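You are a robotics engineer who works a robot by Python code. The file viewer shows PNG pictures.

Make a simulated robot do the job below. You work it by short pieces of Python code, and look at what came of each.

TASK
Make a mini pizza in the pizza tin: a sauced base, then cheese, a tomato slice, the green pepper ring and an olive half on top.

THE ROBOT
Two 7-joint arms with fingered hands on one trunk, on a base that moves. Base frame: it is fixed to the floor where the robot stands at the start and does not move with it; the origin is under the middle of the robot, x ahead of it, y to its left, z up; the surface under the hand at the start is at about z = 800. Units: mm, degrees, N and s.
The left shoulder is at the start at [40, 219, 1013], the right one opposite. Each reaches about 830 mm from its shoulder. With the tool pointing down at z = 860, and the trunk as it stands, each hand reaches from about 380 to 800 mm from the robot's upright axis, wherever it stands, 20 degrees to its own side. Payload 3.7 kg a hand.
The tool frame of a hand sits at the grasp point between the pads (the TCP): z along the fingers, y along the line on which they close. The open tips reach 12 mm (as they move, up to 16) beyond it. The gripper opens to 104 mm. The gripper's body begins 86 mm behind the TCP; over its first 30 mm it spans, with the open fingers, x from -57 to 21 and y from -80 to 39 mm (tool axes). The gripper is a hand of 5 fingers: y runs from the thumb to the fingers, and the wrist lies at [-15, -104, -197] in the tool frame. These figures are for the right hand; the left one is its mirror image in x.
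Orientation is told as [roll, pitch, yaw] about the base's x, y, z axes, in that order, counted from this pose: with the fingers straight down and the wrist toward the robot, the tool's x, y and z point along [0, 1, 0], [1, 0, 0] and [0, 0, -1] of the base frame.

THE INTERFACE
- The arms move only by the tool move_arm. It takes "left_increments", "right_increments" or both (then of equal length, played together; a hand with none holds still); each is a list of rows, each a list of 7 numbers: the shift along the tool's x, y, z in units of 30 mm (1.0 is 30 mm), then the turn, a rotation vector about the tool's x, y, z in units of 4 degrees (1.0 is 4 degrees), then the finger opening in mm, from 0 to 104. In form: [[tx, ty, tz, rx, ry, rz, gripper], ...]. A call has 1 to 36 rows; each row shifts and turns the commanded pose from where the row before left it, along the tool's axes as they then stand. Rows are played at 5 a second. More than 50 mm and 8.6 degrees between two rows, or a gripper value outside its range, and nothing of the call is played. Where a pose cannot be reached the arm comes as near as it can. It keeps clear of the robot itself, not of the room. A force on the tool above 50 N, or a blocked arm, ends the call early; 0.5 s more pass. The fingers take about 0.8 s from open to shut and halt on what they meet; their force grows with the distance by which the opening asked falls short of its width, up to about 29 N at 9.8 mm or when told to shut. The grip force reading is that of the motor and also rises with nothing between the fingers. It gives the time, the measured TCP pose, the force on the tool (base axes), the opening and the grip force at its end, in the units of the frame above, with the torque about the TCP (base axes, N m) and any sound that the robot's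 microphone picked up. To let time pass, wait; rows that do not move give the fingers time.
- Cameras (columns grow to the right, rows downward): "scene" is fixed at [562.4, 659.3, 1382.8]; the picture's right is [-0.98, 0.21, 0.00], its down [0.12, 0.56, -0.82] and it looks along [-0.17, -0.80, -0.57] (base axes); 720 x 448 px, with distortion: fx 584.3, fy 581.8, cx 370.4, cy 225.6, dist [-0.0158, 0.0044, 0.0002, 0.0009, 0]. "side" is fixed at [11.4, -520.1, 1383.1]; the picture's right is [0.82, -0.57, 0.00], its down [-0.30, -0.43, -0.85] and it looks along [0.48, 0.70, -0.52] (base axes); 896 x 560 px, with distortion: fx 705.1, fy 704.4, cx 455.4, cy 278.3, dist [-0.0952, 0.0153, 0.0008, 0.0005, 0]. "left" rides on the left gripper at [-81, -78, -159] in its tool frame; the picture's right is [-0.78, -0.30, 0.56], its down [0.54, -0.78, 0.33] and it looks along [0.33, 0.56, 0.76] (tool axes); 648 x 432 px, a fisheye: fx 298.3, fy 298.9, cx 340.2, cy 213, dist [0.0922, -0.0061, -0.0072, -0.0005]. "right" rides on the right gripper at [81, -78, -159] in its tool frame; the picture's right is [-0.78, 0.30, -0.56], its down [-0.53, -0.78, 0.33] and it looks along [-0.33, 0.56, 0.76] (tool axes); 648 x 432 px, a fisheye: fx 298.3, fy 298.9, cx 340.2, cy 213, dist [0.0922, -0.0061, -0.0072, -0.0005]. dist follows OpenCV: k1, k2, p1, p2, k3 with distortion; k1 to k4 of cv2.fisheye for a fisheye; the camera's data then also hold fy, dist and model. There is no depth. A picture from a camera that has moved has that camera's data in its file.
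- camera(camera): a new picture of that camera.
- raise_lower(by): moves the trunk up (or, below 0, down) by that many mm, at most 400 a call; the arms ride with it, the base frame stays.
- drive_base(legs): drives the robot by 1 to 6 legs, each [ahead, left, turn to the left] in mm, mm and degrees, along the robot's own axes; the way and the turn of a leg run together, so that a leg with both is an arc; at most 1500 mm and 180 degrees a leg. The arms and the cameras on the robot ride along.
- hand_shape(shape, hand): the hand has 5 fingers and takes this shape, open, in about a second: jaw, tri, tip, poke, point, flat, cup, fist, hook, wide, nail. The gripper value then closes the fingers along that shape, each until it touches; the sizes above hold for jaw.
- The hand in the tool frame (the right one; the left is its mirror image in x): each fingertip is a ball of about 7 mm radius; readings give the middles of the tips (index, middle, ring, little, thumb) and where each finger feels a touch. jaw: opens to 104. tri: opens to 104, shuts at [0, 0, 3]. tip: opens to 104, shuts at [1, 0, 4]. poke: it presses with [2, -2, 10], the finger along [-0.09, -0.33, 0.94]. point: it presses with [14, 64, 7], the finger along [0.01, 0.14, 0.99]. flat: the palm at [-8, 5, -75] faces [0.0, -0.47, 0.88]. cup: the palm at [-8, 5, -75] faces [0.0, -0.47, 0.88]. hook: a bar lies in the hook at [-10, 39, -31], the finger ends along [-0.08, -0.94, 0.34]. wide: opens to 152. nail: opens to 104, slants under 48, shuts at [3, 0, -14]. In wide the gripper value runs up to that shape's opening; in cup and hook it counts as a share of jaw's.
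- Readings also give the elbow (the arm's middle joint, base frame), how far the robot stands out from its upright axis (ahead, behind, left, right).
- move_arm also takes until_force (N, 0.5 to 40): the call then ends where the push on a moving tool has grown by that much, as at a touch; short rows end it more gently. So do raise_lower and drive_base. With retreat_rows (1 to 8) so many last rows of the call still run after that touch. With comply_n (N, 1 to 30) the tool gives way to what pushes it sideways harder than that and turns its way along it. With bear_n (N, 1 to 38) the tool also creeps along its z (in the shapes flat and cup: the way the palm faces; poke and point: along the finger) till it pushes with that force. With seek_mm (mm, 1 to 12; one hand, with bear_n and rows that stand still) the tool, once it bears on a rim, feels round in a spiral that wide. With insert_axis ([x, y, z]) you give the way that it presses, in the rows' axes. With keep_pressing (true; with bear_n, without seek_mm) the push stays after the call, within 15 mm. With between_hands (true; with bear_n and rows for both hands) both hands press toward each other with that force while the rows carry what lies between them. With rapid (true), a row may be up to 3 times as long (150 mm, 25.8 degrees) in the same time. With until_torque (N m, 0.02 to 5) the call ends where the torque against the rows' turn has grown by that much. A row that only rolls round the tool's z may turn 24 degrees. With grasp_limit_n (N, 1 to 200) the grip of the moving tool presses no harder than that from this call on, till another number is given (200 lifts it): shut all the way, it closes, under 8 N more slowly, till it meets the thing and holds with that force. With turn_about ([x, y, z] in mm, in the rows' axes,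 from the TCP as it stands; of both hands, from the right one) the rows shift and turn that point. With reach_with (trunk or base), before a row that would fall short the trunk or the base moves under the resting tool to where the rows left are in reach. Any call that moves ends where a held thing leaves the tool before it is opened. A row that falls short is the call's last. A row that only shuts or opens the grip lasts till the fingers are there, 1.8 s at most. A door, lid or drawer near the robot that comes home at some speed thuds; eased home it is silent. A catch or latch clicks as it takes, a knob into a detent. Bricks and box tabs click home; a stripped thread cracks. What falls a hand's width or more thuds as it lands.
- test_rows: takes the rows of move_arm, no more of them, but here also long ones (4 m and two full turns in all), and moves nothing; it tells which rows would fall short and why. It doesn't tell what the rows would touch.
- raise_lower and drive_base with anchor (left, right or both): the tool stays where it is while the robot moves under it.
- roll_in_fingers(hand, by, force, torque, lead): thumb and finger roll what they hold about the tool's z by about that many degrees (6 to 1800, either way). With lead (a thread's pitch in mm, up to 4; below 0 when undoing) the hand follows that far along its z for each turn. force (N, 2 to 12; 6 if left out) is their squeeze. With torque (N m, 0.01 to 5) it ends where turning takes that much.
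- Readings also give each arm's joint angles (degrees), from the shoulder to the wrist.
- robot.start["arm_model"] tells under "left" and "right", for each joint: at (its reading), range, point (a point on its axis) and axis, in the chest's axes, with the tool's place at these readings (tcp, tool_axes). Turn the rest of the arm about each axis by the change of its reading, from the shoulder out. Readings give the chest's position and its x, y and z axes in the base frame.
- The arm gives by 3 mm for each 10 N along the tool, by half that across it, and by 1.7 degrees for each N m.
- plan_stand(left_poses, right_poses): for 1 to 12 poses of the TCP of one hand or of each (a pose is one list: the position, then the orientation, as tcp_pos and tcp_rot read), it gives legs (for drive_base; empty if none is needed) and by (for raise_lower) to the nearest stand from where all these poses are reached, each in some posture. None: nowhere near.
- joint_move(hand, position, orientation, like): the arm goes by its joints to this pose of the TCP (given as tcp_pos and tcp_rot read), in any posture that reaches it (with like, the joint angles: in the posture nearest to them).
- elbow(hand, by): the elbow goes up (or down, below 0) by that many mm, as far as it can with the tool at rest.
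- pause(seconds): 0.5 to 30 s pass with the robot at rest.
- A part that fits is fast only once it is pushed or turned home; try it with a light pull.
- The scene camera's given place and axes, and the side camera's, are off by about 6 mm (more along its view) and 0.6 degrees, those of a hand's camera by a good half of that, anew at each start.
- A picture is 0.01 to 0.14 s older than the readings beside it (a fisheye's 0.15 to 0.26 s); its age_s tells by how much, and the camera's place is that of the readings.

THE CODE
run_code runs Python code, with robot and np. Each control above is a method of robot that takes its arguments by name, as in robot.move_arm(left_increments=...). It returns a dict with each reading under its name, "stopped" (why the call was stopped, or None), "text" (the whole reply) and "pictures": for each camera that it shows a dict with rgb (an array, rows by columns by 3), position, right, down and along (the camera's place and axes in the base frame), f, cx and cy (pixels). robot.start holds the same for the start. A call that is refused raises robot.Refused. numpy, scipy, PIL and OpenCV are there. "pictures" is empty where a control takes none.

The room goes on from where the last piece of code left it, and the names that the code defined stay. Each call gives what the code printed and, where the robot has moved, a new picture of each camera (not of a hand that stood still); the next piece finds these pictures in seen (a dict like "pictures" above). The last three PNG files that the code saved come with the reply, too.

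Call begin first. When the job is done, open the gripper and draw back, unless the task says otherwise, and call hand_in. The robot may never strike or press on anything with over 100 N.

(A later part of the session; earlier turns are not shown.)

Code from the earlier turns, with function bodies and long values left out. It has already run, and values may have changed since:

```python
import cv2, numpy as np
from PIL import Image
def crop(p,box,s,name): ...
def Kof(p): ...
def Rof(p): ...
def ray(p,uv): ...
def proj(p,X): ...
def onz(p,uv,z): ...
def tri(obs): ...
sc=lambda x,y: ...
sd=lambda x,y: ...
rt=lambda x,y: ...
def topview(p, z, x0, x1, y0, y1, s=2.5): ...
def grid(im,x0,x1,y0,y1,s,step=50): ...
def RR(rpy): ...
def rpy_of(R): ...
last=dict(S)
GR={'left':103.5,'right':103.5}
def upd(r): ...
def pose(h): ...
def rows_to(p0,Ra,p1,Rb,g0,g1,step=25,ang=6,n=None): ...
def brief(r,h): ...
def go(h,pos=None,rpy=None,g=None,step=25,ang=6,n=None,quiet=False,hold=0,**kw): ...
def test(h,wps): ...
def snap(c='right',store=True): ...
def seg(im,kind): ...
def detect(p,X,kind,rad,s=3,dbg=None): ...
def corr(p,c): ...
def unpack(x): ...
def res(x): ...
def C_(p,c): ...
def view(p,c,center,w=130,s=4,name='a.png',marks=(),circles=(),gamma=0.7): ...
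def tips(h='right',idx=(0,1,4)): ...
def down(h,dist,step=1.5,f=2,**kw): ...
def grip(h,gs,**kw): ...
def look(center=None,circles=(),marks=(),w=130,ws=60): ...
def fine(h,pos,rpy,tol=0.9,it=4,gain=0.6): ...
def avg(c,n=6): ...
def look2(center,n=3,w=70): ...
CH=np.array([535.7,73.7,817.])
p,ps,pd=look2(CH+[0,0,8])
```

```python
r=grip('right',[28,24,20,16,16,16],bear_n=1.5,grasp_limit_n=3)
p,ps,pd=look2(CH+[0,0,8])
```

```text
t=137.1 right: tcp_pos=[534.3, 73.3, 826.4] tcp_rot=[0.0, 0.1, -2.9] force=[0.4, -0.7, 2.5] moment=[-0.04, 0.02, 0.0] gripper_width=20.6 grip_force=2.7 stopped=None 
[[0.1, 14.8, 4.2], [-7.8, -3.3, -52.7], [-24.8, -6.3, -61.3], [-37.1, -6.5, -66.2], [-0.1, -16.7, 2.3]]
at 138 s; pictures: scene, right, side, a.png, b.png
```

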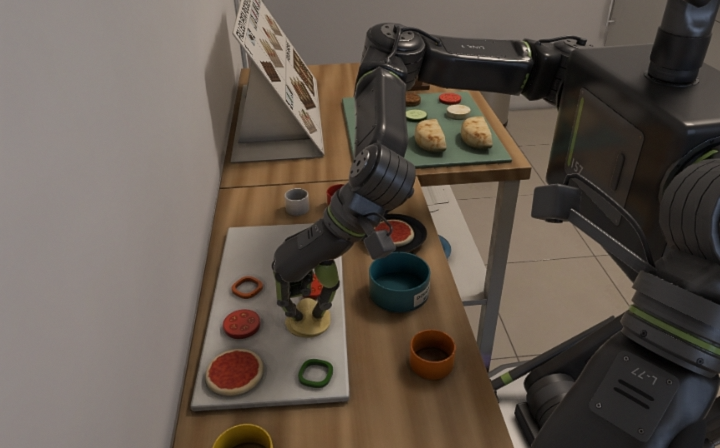

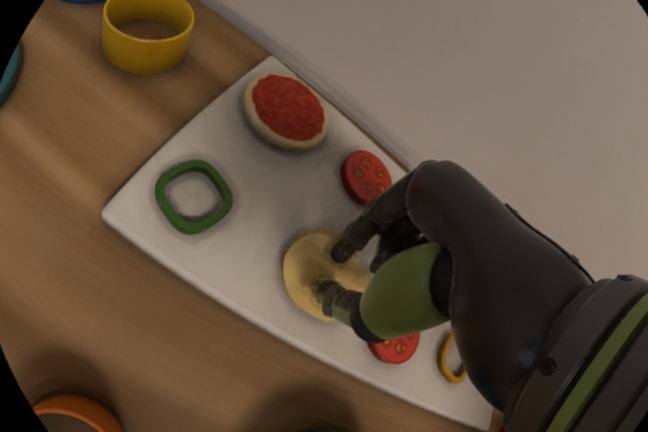

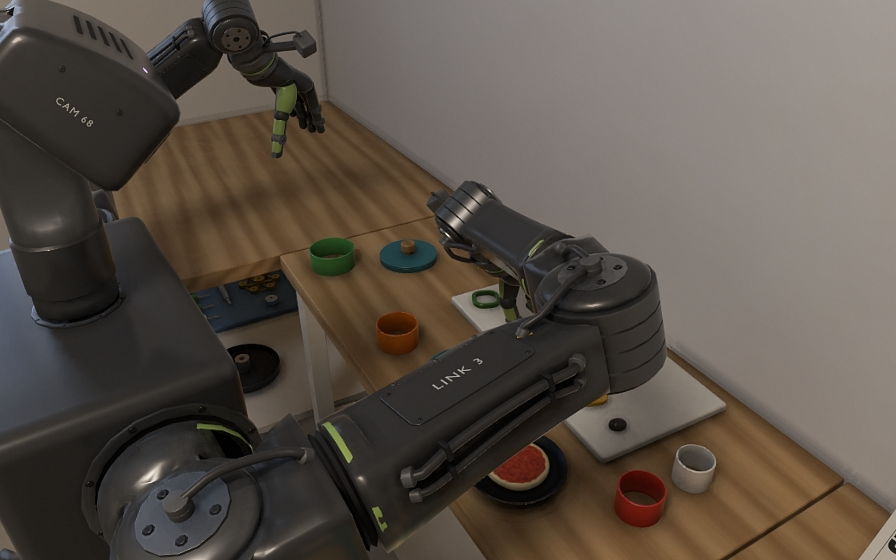

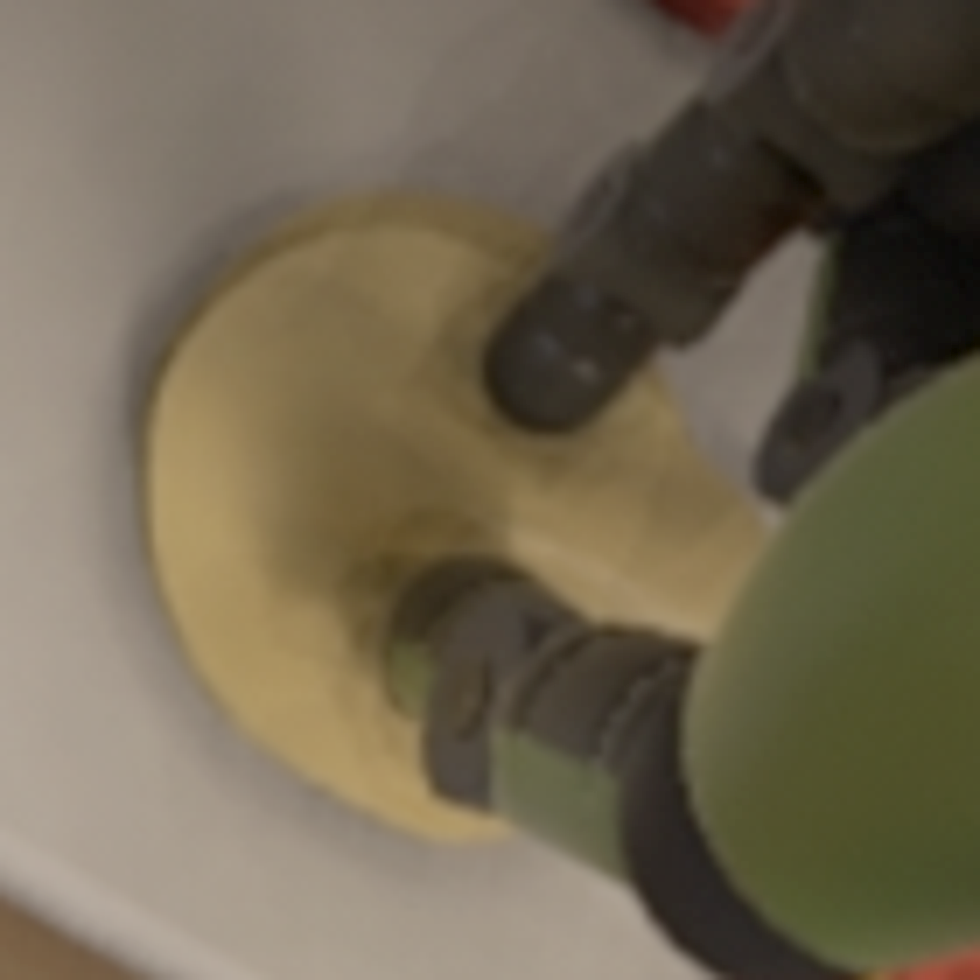

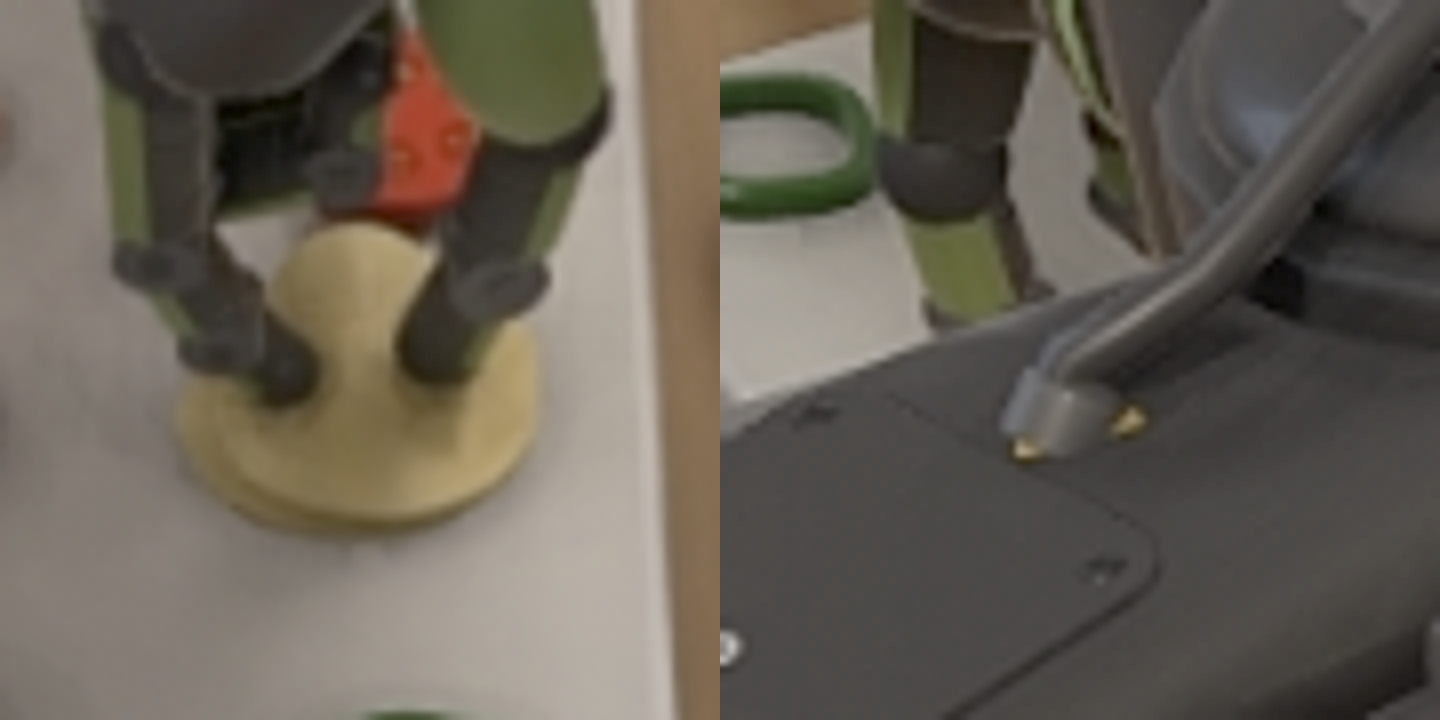

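```python
r=grip('right',[12,8,4,4,4,4],bear_n=1.5,grasp_limit_n=5)
p,ps,pd=look2(CH+[0,0,8])
```

```text
t=139.2 right: tcp_pos=[534.5, 72.4, 824.9] tcp_rot=[0.0, 0.1, -2.9] force=[-0.5, 0.0, 2.3] moment=[0.02, -0.01, -0.03] gripper_width=12.7 grip_force=5.3 stopped=None 
[[2.2, 7.2, 1.6], [-8.9, -2.9, -57.0], [-25.5, -4.9, -63.8], [-36.4, -6.1, -68.8], [0.8, -7.7, 0.9]]
at 140 s; pictures: scene, right, side, a.png, b.png
```

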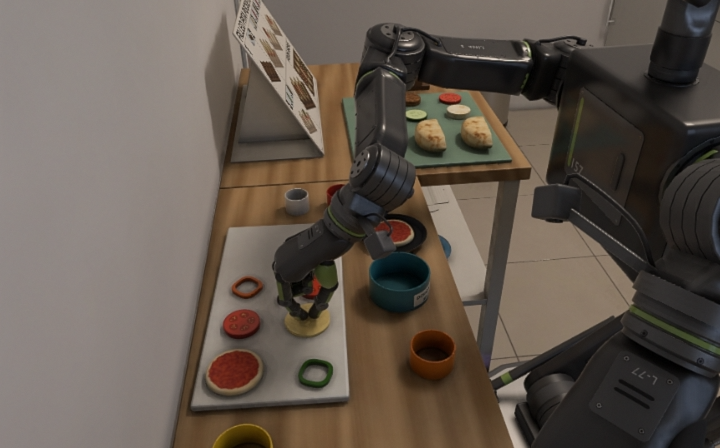

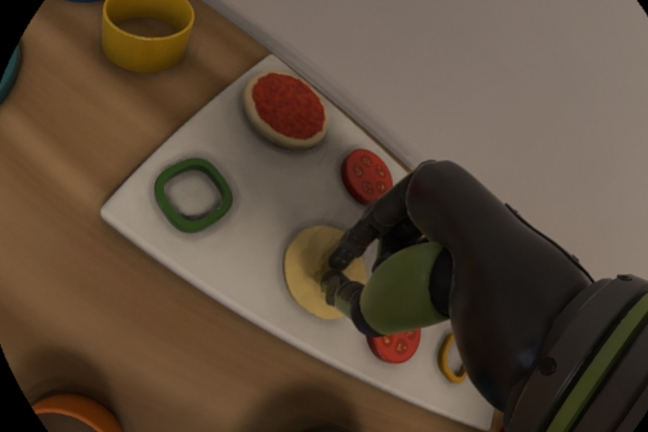

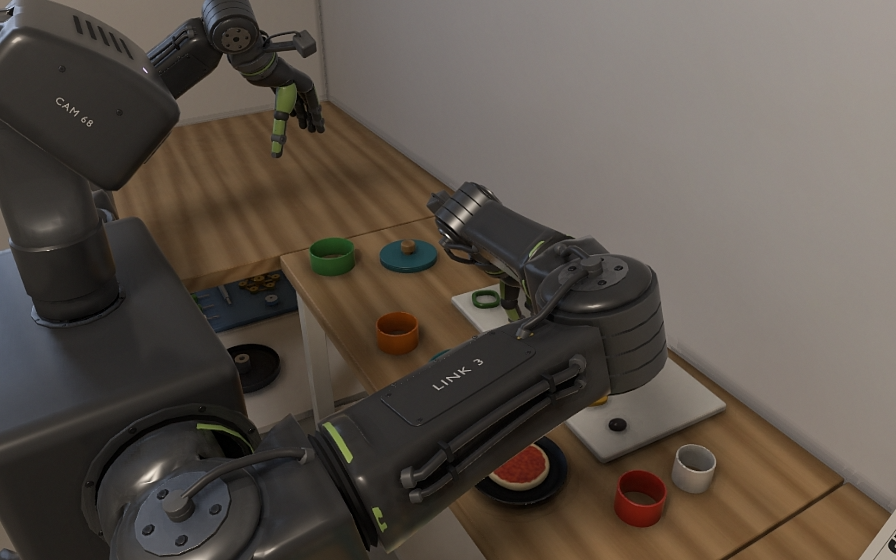

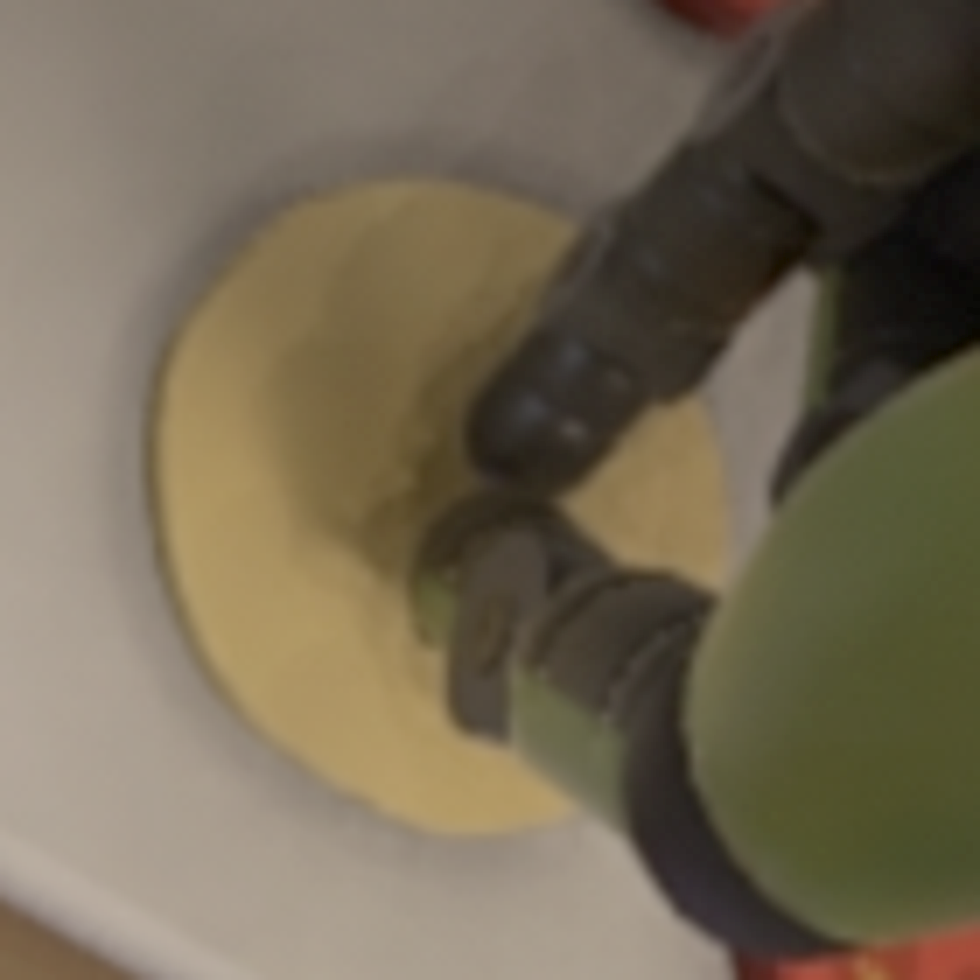

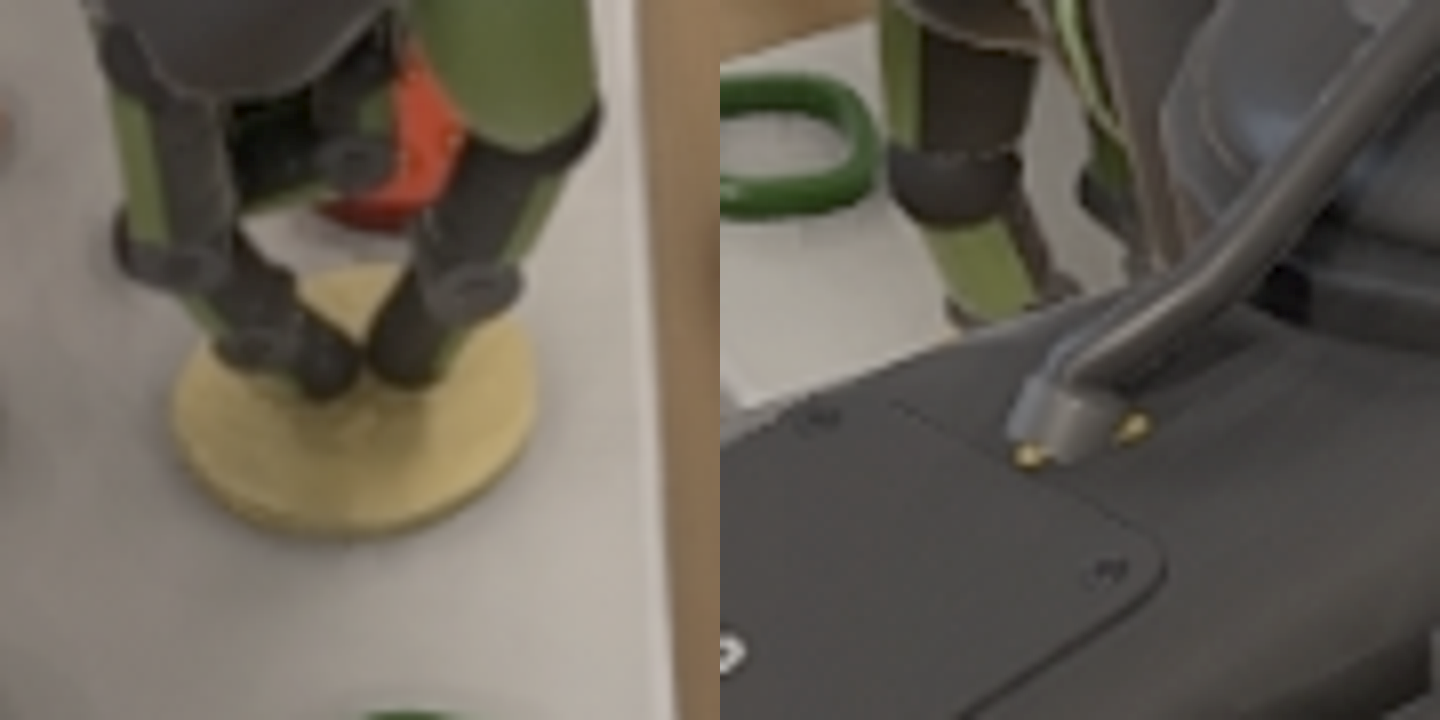

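```python
def slide(h,d,step=1.5,**kw):
    p0,Ra=pose(h); d=np.array(d,float); n=int(np.ceil(np.linalg.norm(d)/step)); t=Ra.T@d/n/30
    r=upd(robot.move_arm(**{h+'_increments':[[*map(float,t),0,0,0,float(GR[h])]]*n},**kw)); brief(r,h); return r
dd=np.array([np.cos(np.radians(70)),np.sin(np.radians(70)),0])
r=slide('right',dd*12,bear_n=1.5)
p,ps,pd=look2(CH+dd*10,w=80)
```

```text
t=141.7 right: tcp_pos=[537.3, 82.2, 825.3] tcp_rot=[0.0, 0.1, -2.9] force=[0.2, -0.9, 3.1] moment=[-0.02, 0.02, 0.02] gripper_width=12.7 grip_force=5.7 stopped=None
at 142 s; pictures: scene, right, side, a.png, b.png
```

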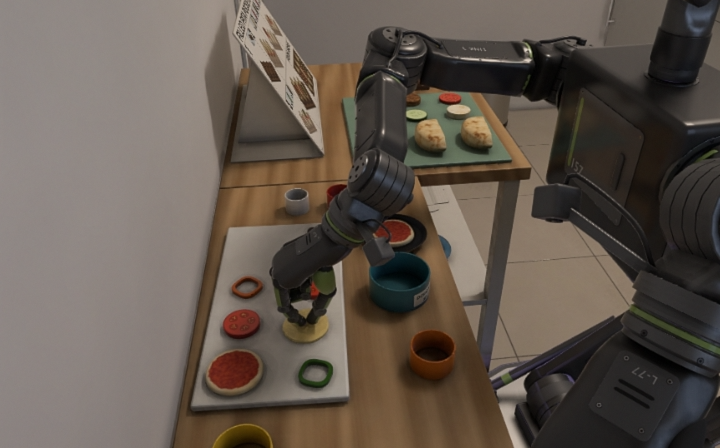

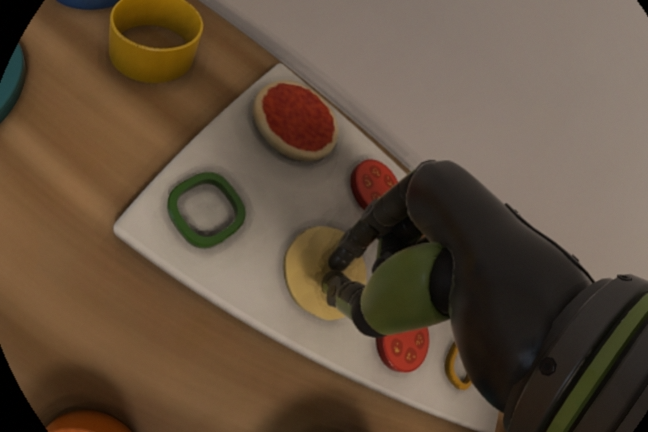

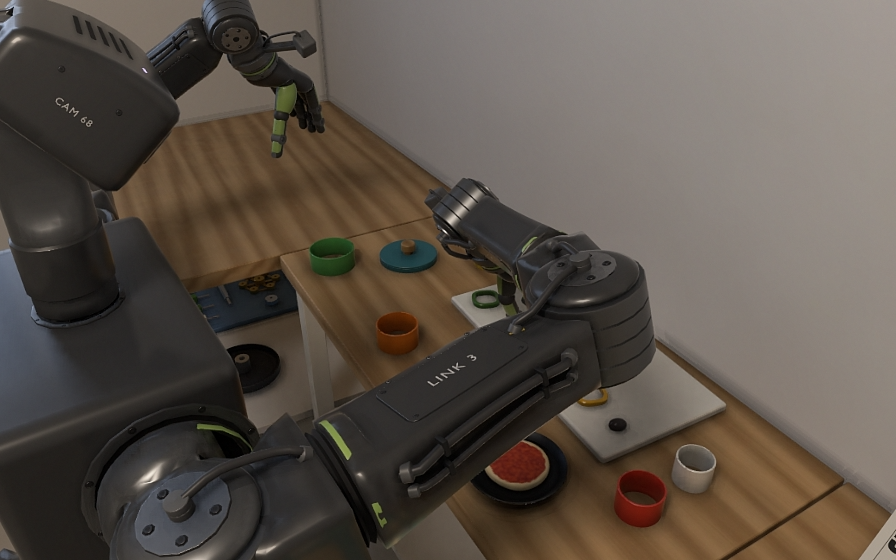

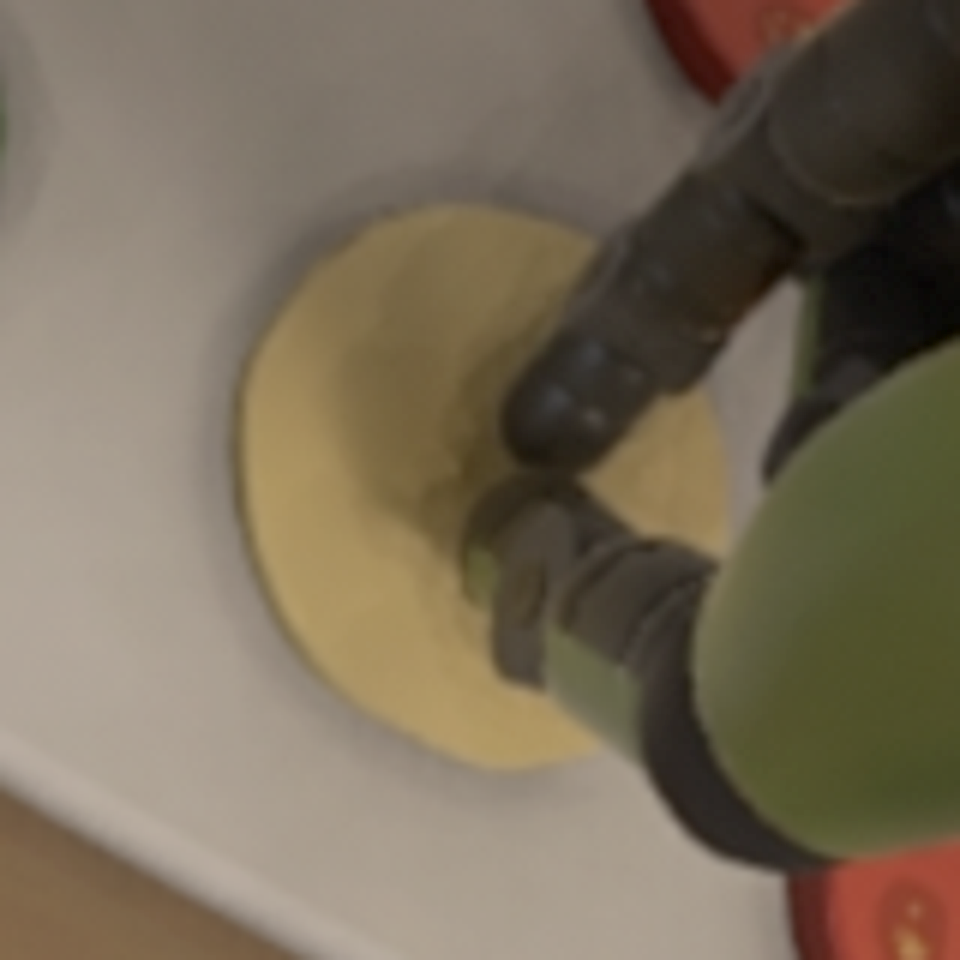

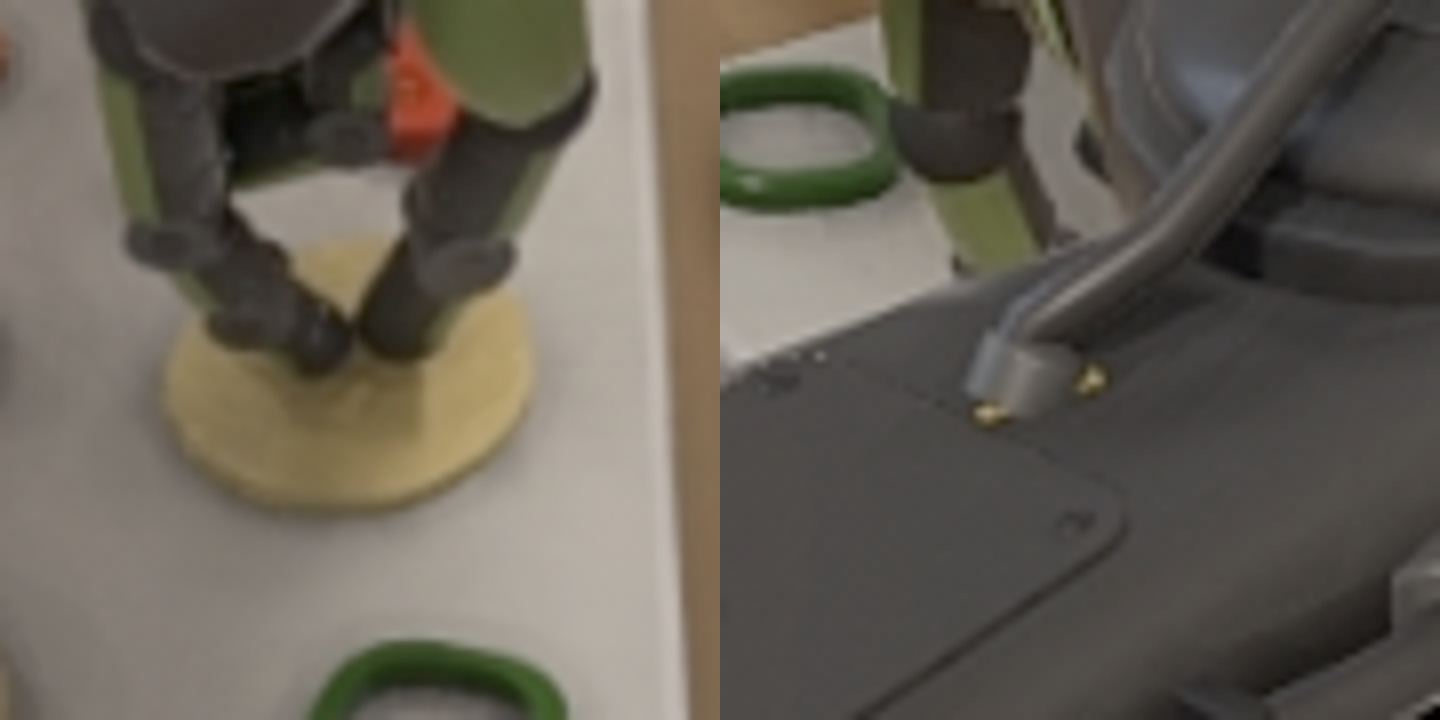

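```python
r=down('right',-14,step=2,f=0)
r=grip('right',[20,40,40,40])
go('right',(560,55,860),(0,0,25),step=10,hold=1)
p=snap(store=False); d=detect(C_(p,'right'),[540,84,816.5],'yel',38); print(d)
ps=avg('scene',3); print(detect(C_(ps,'scene'),[540,84,816.5],'yel',38))
view(p,'right',[540,84,816],w=75,s=7)
test('right',[((540,84,830),(0,0,50))])
```

```text
t=143.3 right: tcp_pos=[537.2, 84.1, 828.1] tcp_rot=[0.0, 0.1, -2.9] force=[-0.1, -0.5, 0.7] moment=[-0.02, -0.02, -0.04] gripper_width=7.4 grip_force=5.4 stopped=stopped in row 4 (right hand): the held thing left the tool; the commanded pose is now the measured one 
t=145.2 right: tcp_pos=[537.2, 84.0, 828.1] tcp_rot=[0.0, 0.1, -2.9] force=[0.9, 0.2, -0.6] moment=[0.02, 0.02, 0.02] gripper_width=39.8 grip_force=0.0 stopped=None 
[[1.0, 26.6, 5.6], [-9.8, -2.9, -47.6], [-24.8, -7.9, -56.2], [-36.9, -8.2, -62.4], [-0.2, -28.7, 2.9]]
t=146.7 right: tcp_pos=[561.5, 54.7, 861.4] tcp_rot=[0.0, 0.0, 25.3] force=[-0.2, -0.6, -0.2] moment=[0.0, -0.03, 0.0] gripper_width=39.8 grip_force=0.1 stopped=None 
(array([260.38814899, 265.44165617]), np.float64(62.11895561670931), array([541.48637804,  81.74593864, 816.5       ]))
(array([305.65382353, 325.60849898]), np.float64(62.05800468249485), array([541.50781301,  84.19802766, 816.5       ]))
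every row is in reach
right fingertips at the last pose, as now bent (base frame): [[556.0, 105.0, 824.0], [544.0, 76.0, 875.0], [554.0, 63.0, 884.0], [561.0, 55.0, 890.0], [521.0, 63.0, 825.0]]
at 147 s; pictures: scene, right, side, a.png
```

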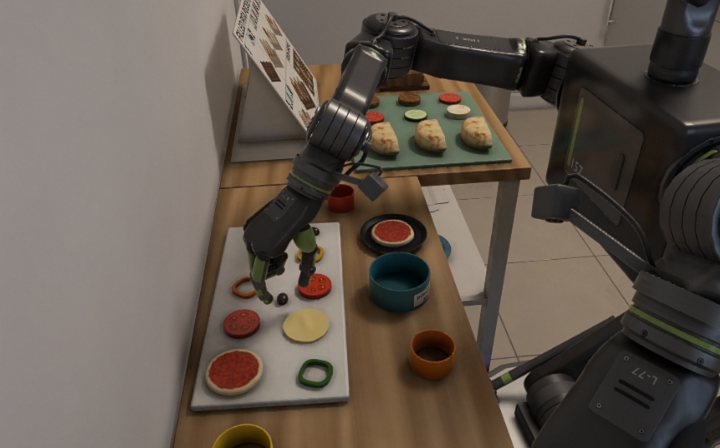

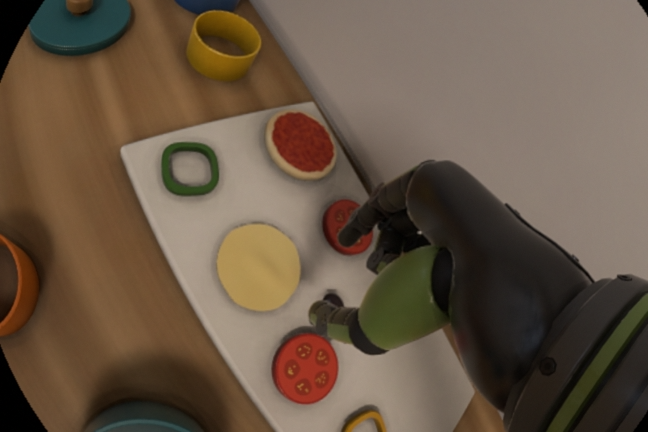

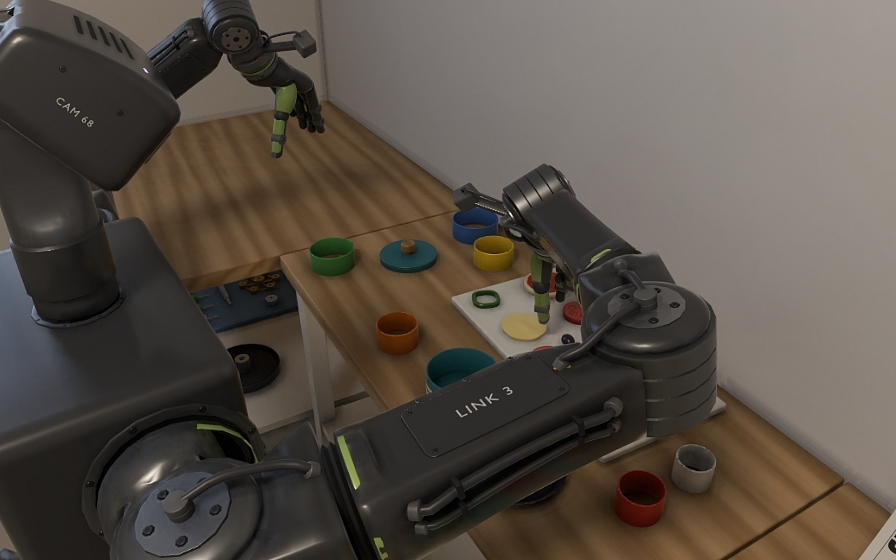

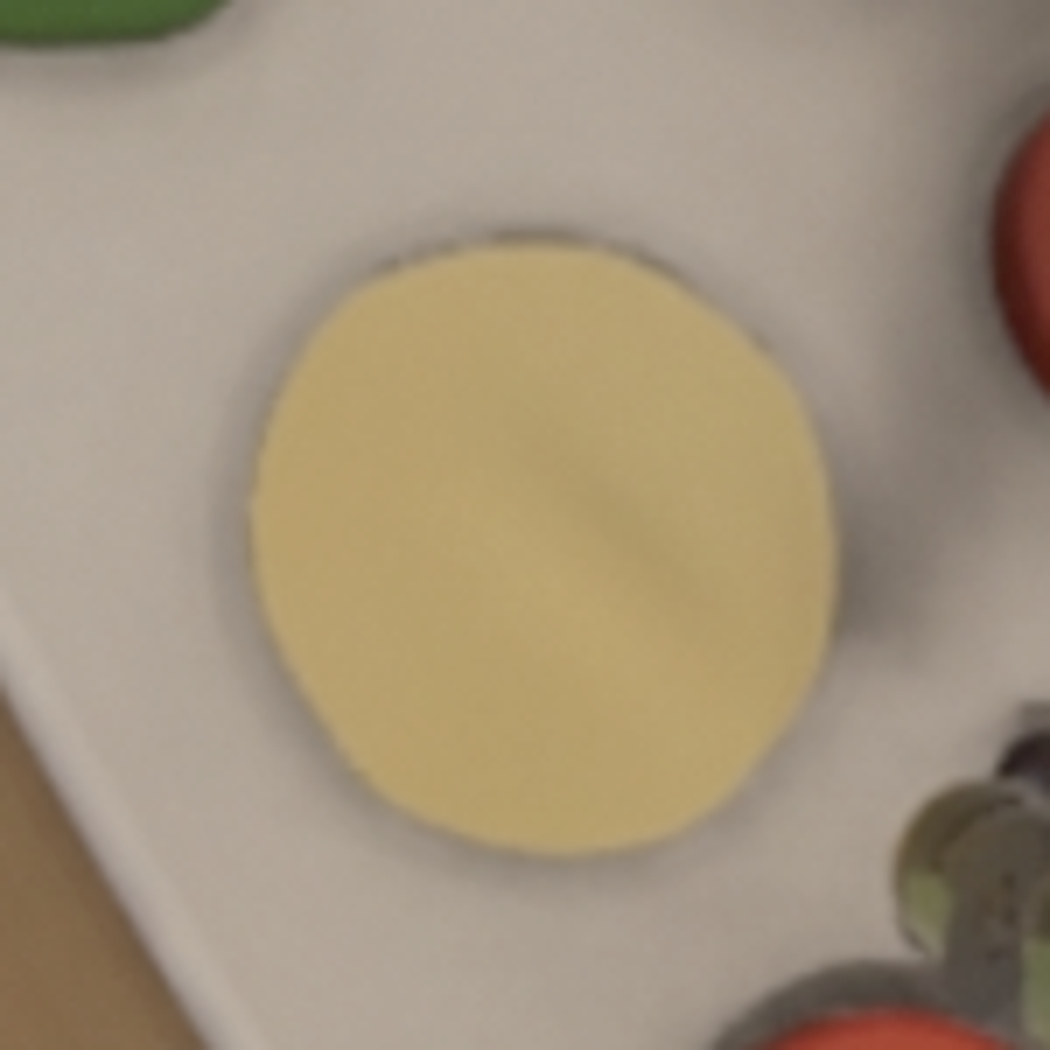

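```python
CH=np.array([541.5,82.2,817.])
go('right',(CH[0],CH[1],845),(0,0,50),step=8,hold=2)
go('right',(CH[0],CH[1],832),(0,0,50),step=3,hold=2)
fine('right',(CH[0],CH[1],831),(0,0,50))
r=grip('right',[40]*10,bear_n=2,grasp_limit_n=3)
p,ps,pd=look2(CH+[0,0,8])
```

```text
t=148.8 right: tcp_pos=[541.6, 82.5, 843.0] tcp_rot=[0.1, -0.2, 50.0] force=[-0.1, -0.2, 0.6] moment=[-0.02, 0.03, -0.05] gripper_width=39.8 grip_force=0.1 stopped=None 
t=150.1 right: tcp_pos=[540.2, 81.7, 832.3] tcp_rot=[0.1, 0.5, 49.9] force=[0.3, -1.1, -0.3] moment=[0.01, 0.01, -0.01] gripper_width=39.8 grip_force=0.1 stopped=None 
fine [541.3, 82.5, 832.2] [-0.2, -0.1, 49.8]
t=153.3 right: tcp_pos=[540.4, 82.9, 826.9] tcp_rot=[-0.2, -0.2, 49.9] force=[-0.8, 0.8, 2.8] moment=[0.05, -0.05, 0.0] gripper_width=36.6 grip_force=0.0 stopped=None 
[[0.3, 26.8, 5.0], [-10.0, -4.0, -47.1], [-24.8, -7.9, -56.2], [-36.9, -8.2, -62.4], [-0.2, -28.7, 2.9]]
at 154 s; pictures: scene, right, side, a.png, b.png
```

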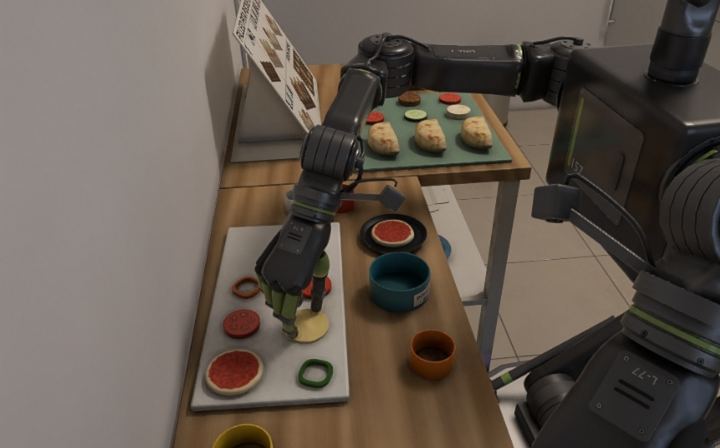

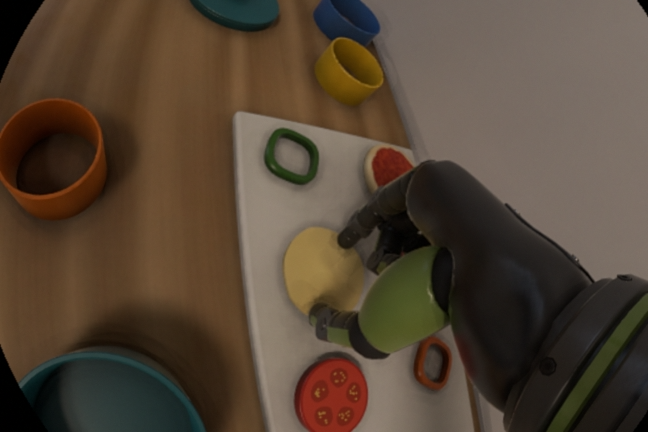

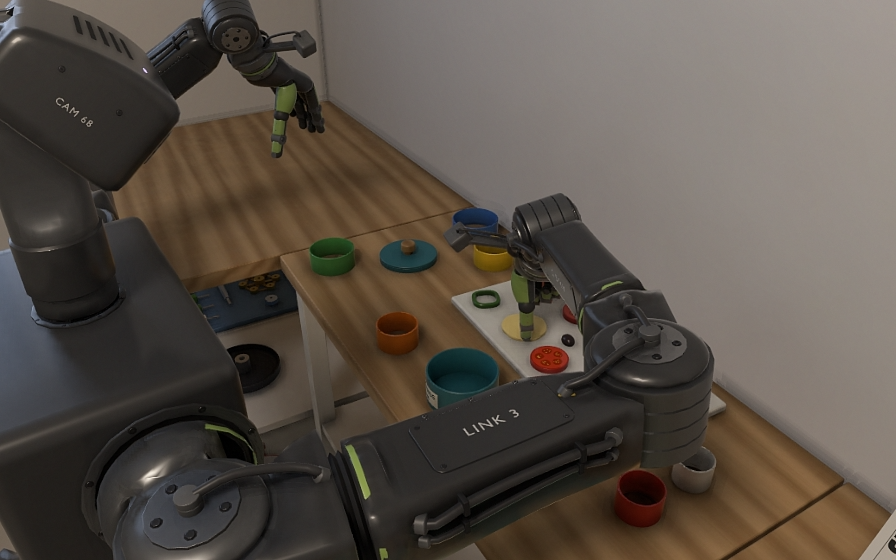

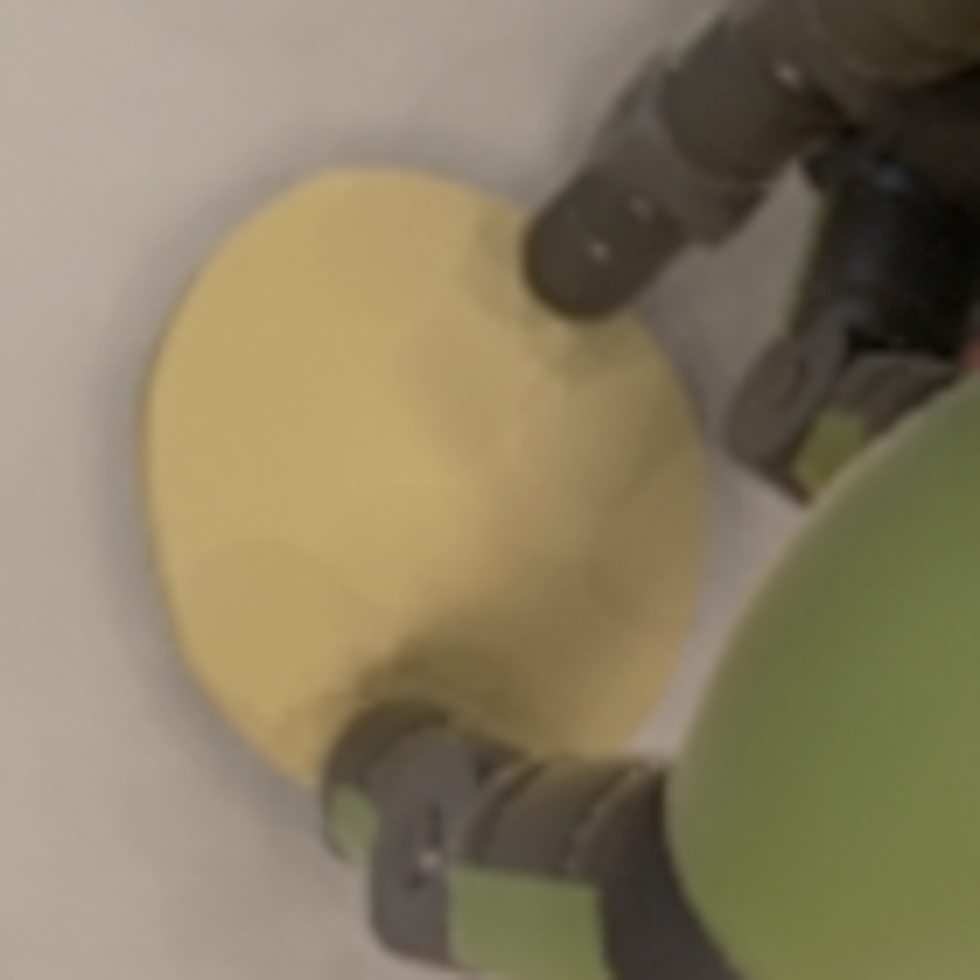

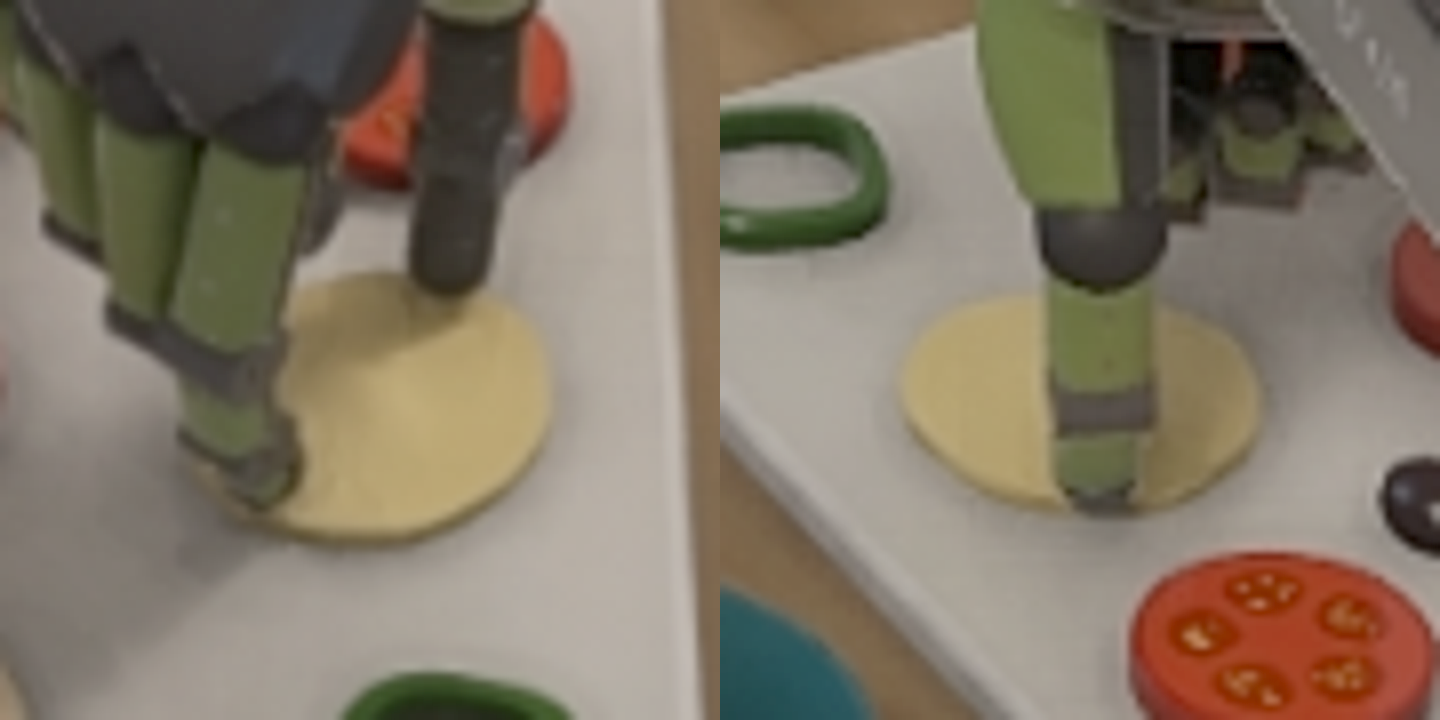

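```python
def bal(h='right',n=4):
    F=[];M=[]
    for i in range(n):
        r=upd(robot.pause(seconds=0.5)); F.append(r[h+'_force']); M.append(r[h+'_moment'])
    R=pose(h)[1]; f=R.T@np.mean(F,0); m=R.T@np.mean(M,0)
    print('tool F',f.round(2),'M',m.round(3),'centre y',round(1000*m[0]/f[2],1),'z',last[h+'_tcp_pos'][2],'w',last[h+'_gripper_width'],last[h+'_fingertips'][0],last[h+'_fingertips'][4])
def tilt(deg,n=4,hold=4,**kw):
    g=float(GR['right'])
    r=upd(robot.move_arm(right_increments=[[0,0,0,deg/n/4,0,0,g]]*n+[[0,0,0,0,0,0,g]]*hold,**kw)); brief(r,'right'); return r
bal()
r=tilt(-1.0,bear_n=2.5)
bal()
p,ps,pd=look2(CH+[0,0,8])
```

```text
tool F [ 0.25 -0.05 -2.18] M [-0.006 -0.008  0.008] centre y 2.9 z 826.6 w 40.0 [0.1, 27.1, 4.3] [0.1, -28.1, 2.8]
t=158.0 right: tcp_pos=[540.6, 82.7, 826.5] tcp_rot=[-0.2, -1.0, 49.9] force=[-0.4, 0.3, 3.3] moment=[-0.06, 0.04, 0.0] gripper_width=41.8 grip_force=0.0 stopped=None 
tool F [ 0.64  0.35 -2.85] M [ 0.057 -0.006 -0.005] centre y -20.1 z 827.0 w 39.3 [0.1, 27.1, 4.3] [0.2, -27.8, 4.5]
at 161 s; pictures: scene, side, a.png, b.png
```

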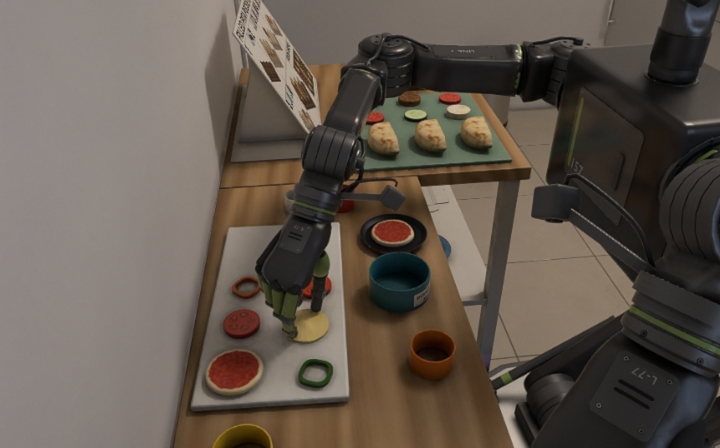

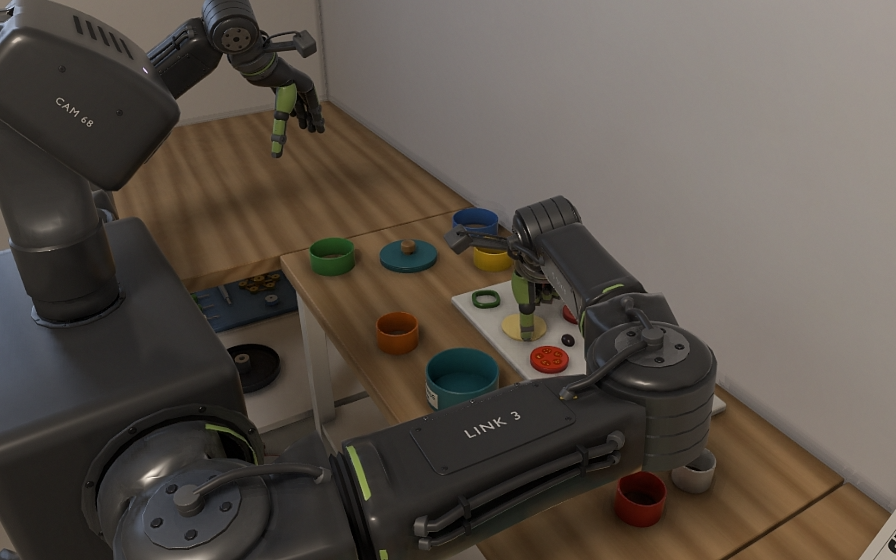

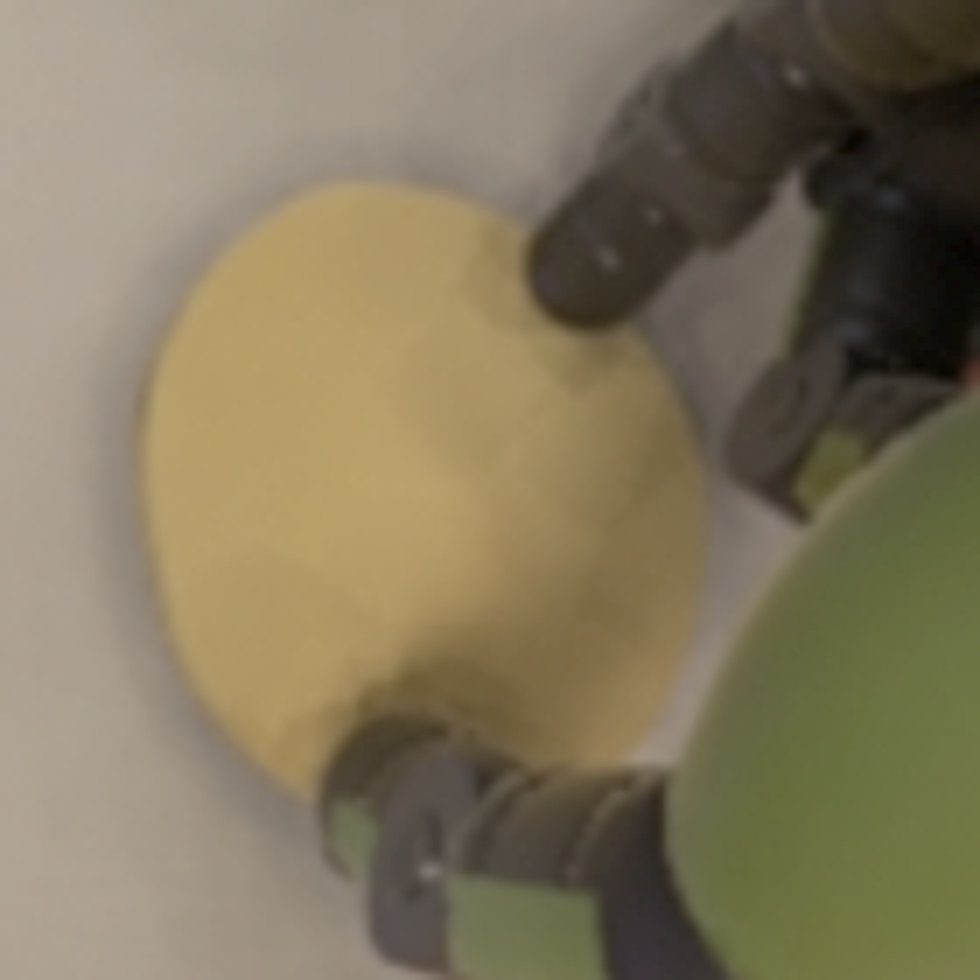

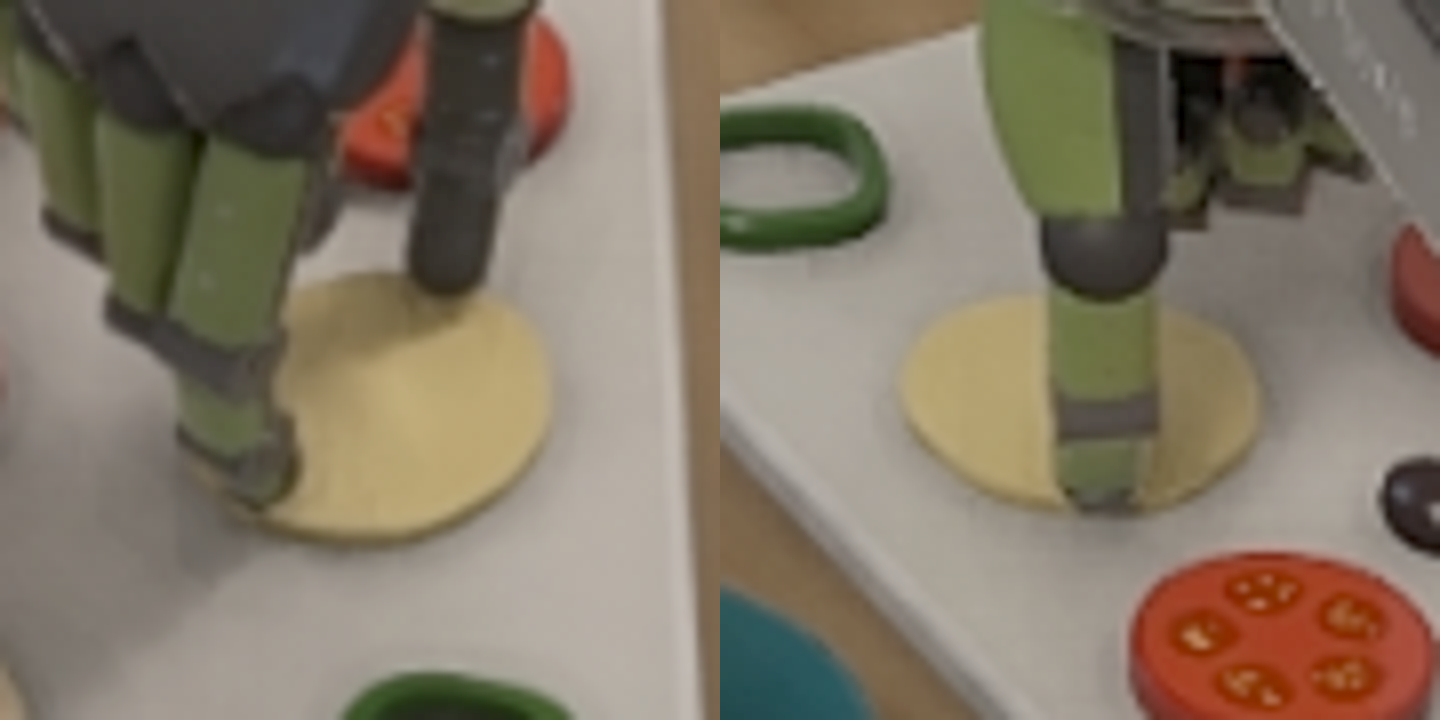

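```python
r=tilt(1.0,bear_n=2.5)
bal()
r=grip('right',[36,32,28,28,28,28],bear_n=2.5,grasp_limit_n=4)
bal(n=2)
p,ps,pd=look2(CH+[0,0,8])
```

```text
t=162.3 right: tcp_pos=[540.7, 82.1, 826.3] tcp_rot=[-0.1, -0.3, 49.9] force=[0.3, -0.5, 2.6] moment=[0.03, -0.04, 0.03] gripper_width=34.1 grip_force=1.1 stopped=None 
tool F [-0.19 -0.13 -2.83] M [-0.041 -0.014 -0.013] centre y 14.6 z 826.3 w 34.1 [0.0, 24.4, 3.7] [0.4, -24.2, 3.5]
t=166.2 right: tcp_pos=[540.5, 82.1, 825.9] tcp_rot=[-0.1, -0.2, 49.9] force=[-1.0, 0.3, 3.3] moment=[-0.01, 0.02, -0.02] gripper_width=25.7 grip_force=1.2 stopped=None 
[[1.3, 16.8, 3.3], [-7.5, -3.1, -50.8], [-25.0, -6.4, -59.2], [-36.6, -6.7, -65.6], [0.1, -19.0, 2.2]]
tool F [ 0.34 -0.6  -2.9 ] M [0.01  0.011 0.   ] centre y -3.3 z 826.3 w 21.7 [0.0, 17.2, 4.1] [-0.7, -18.6, 2.4]
at 168 s; pictures: scene, right, side, a.png, b.png
```

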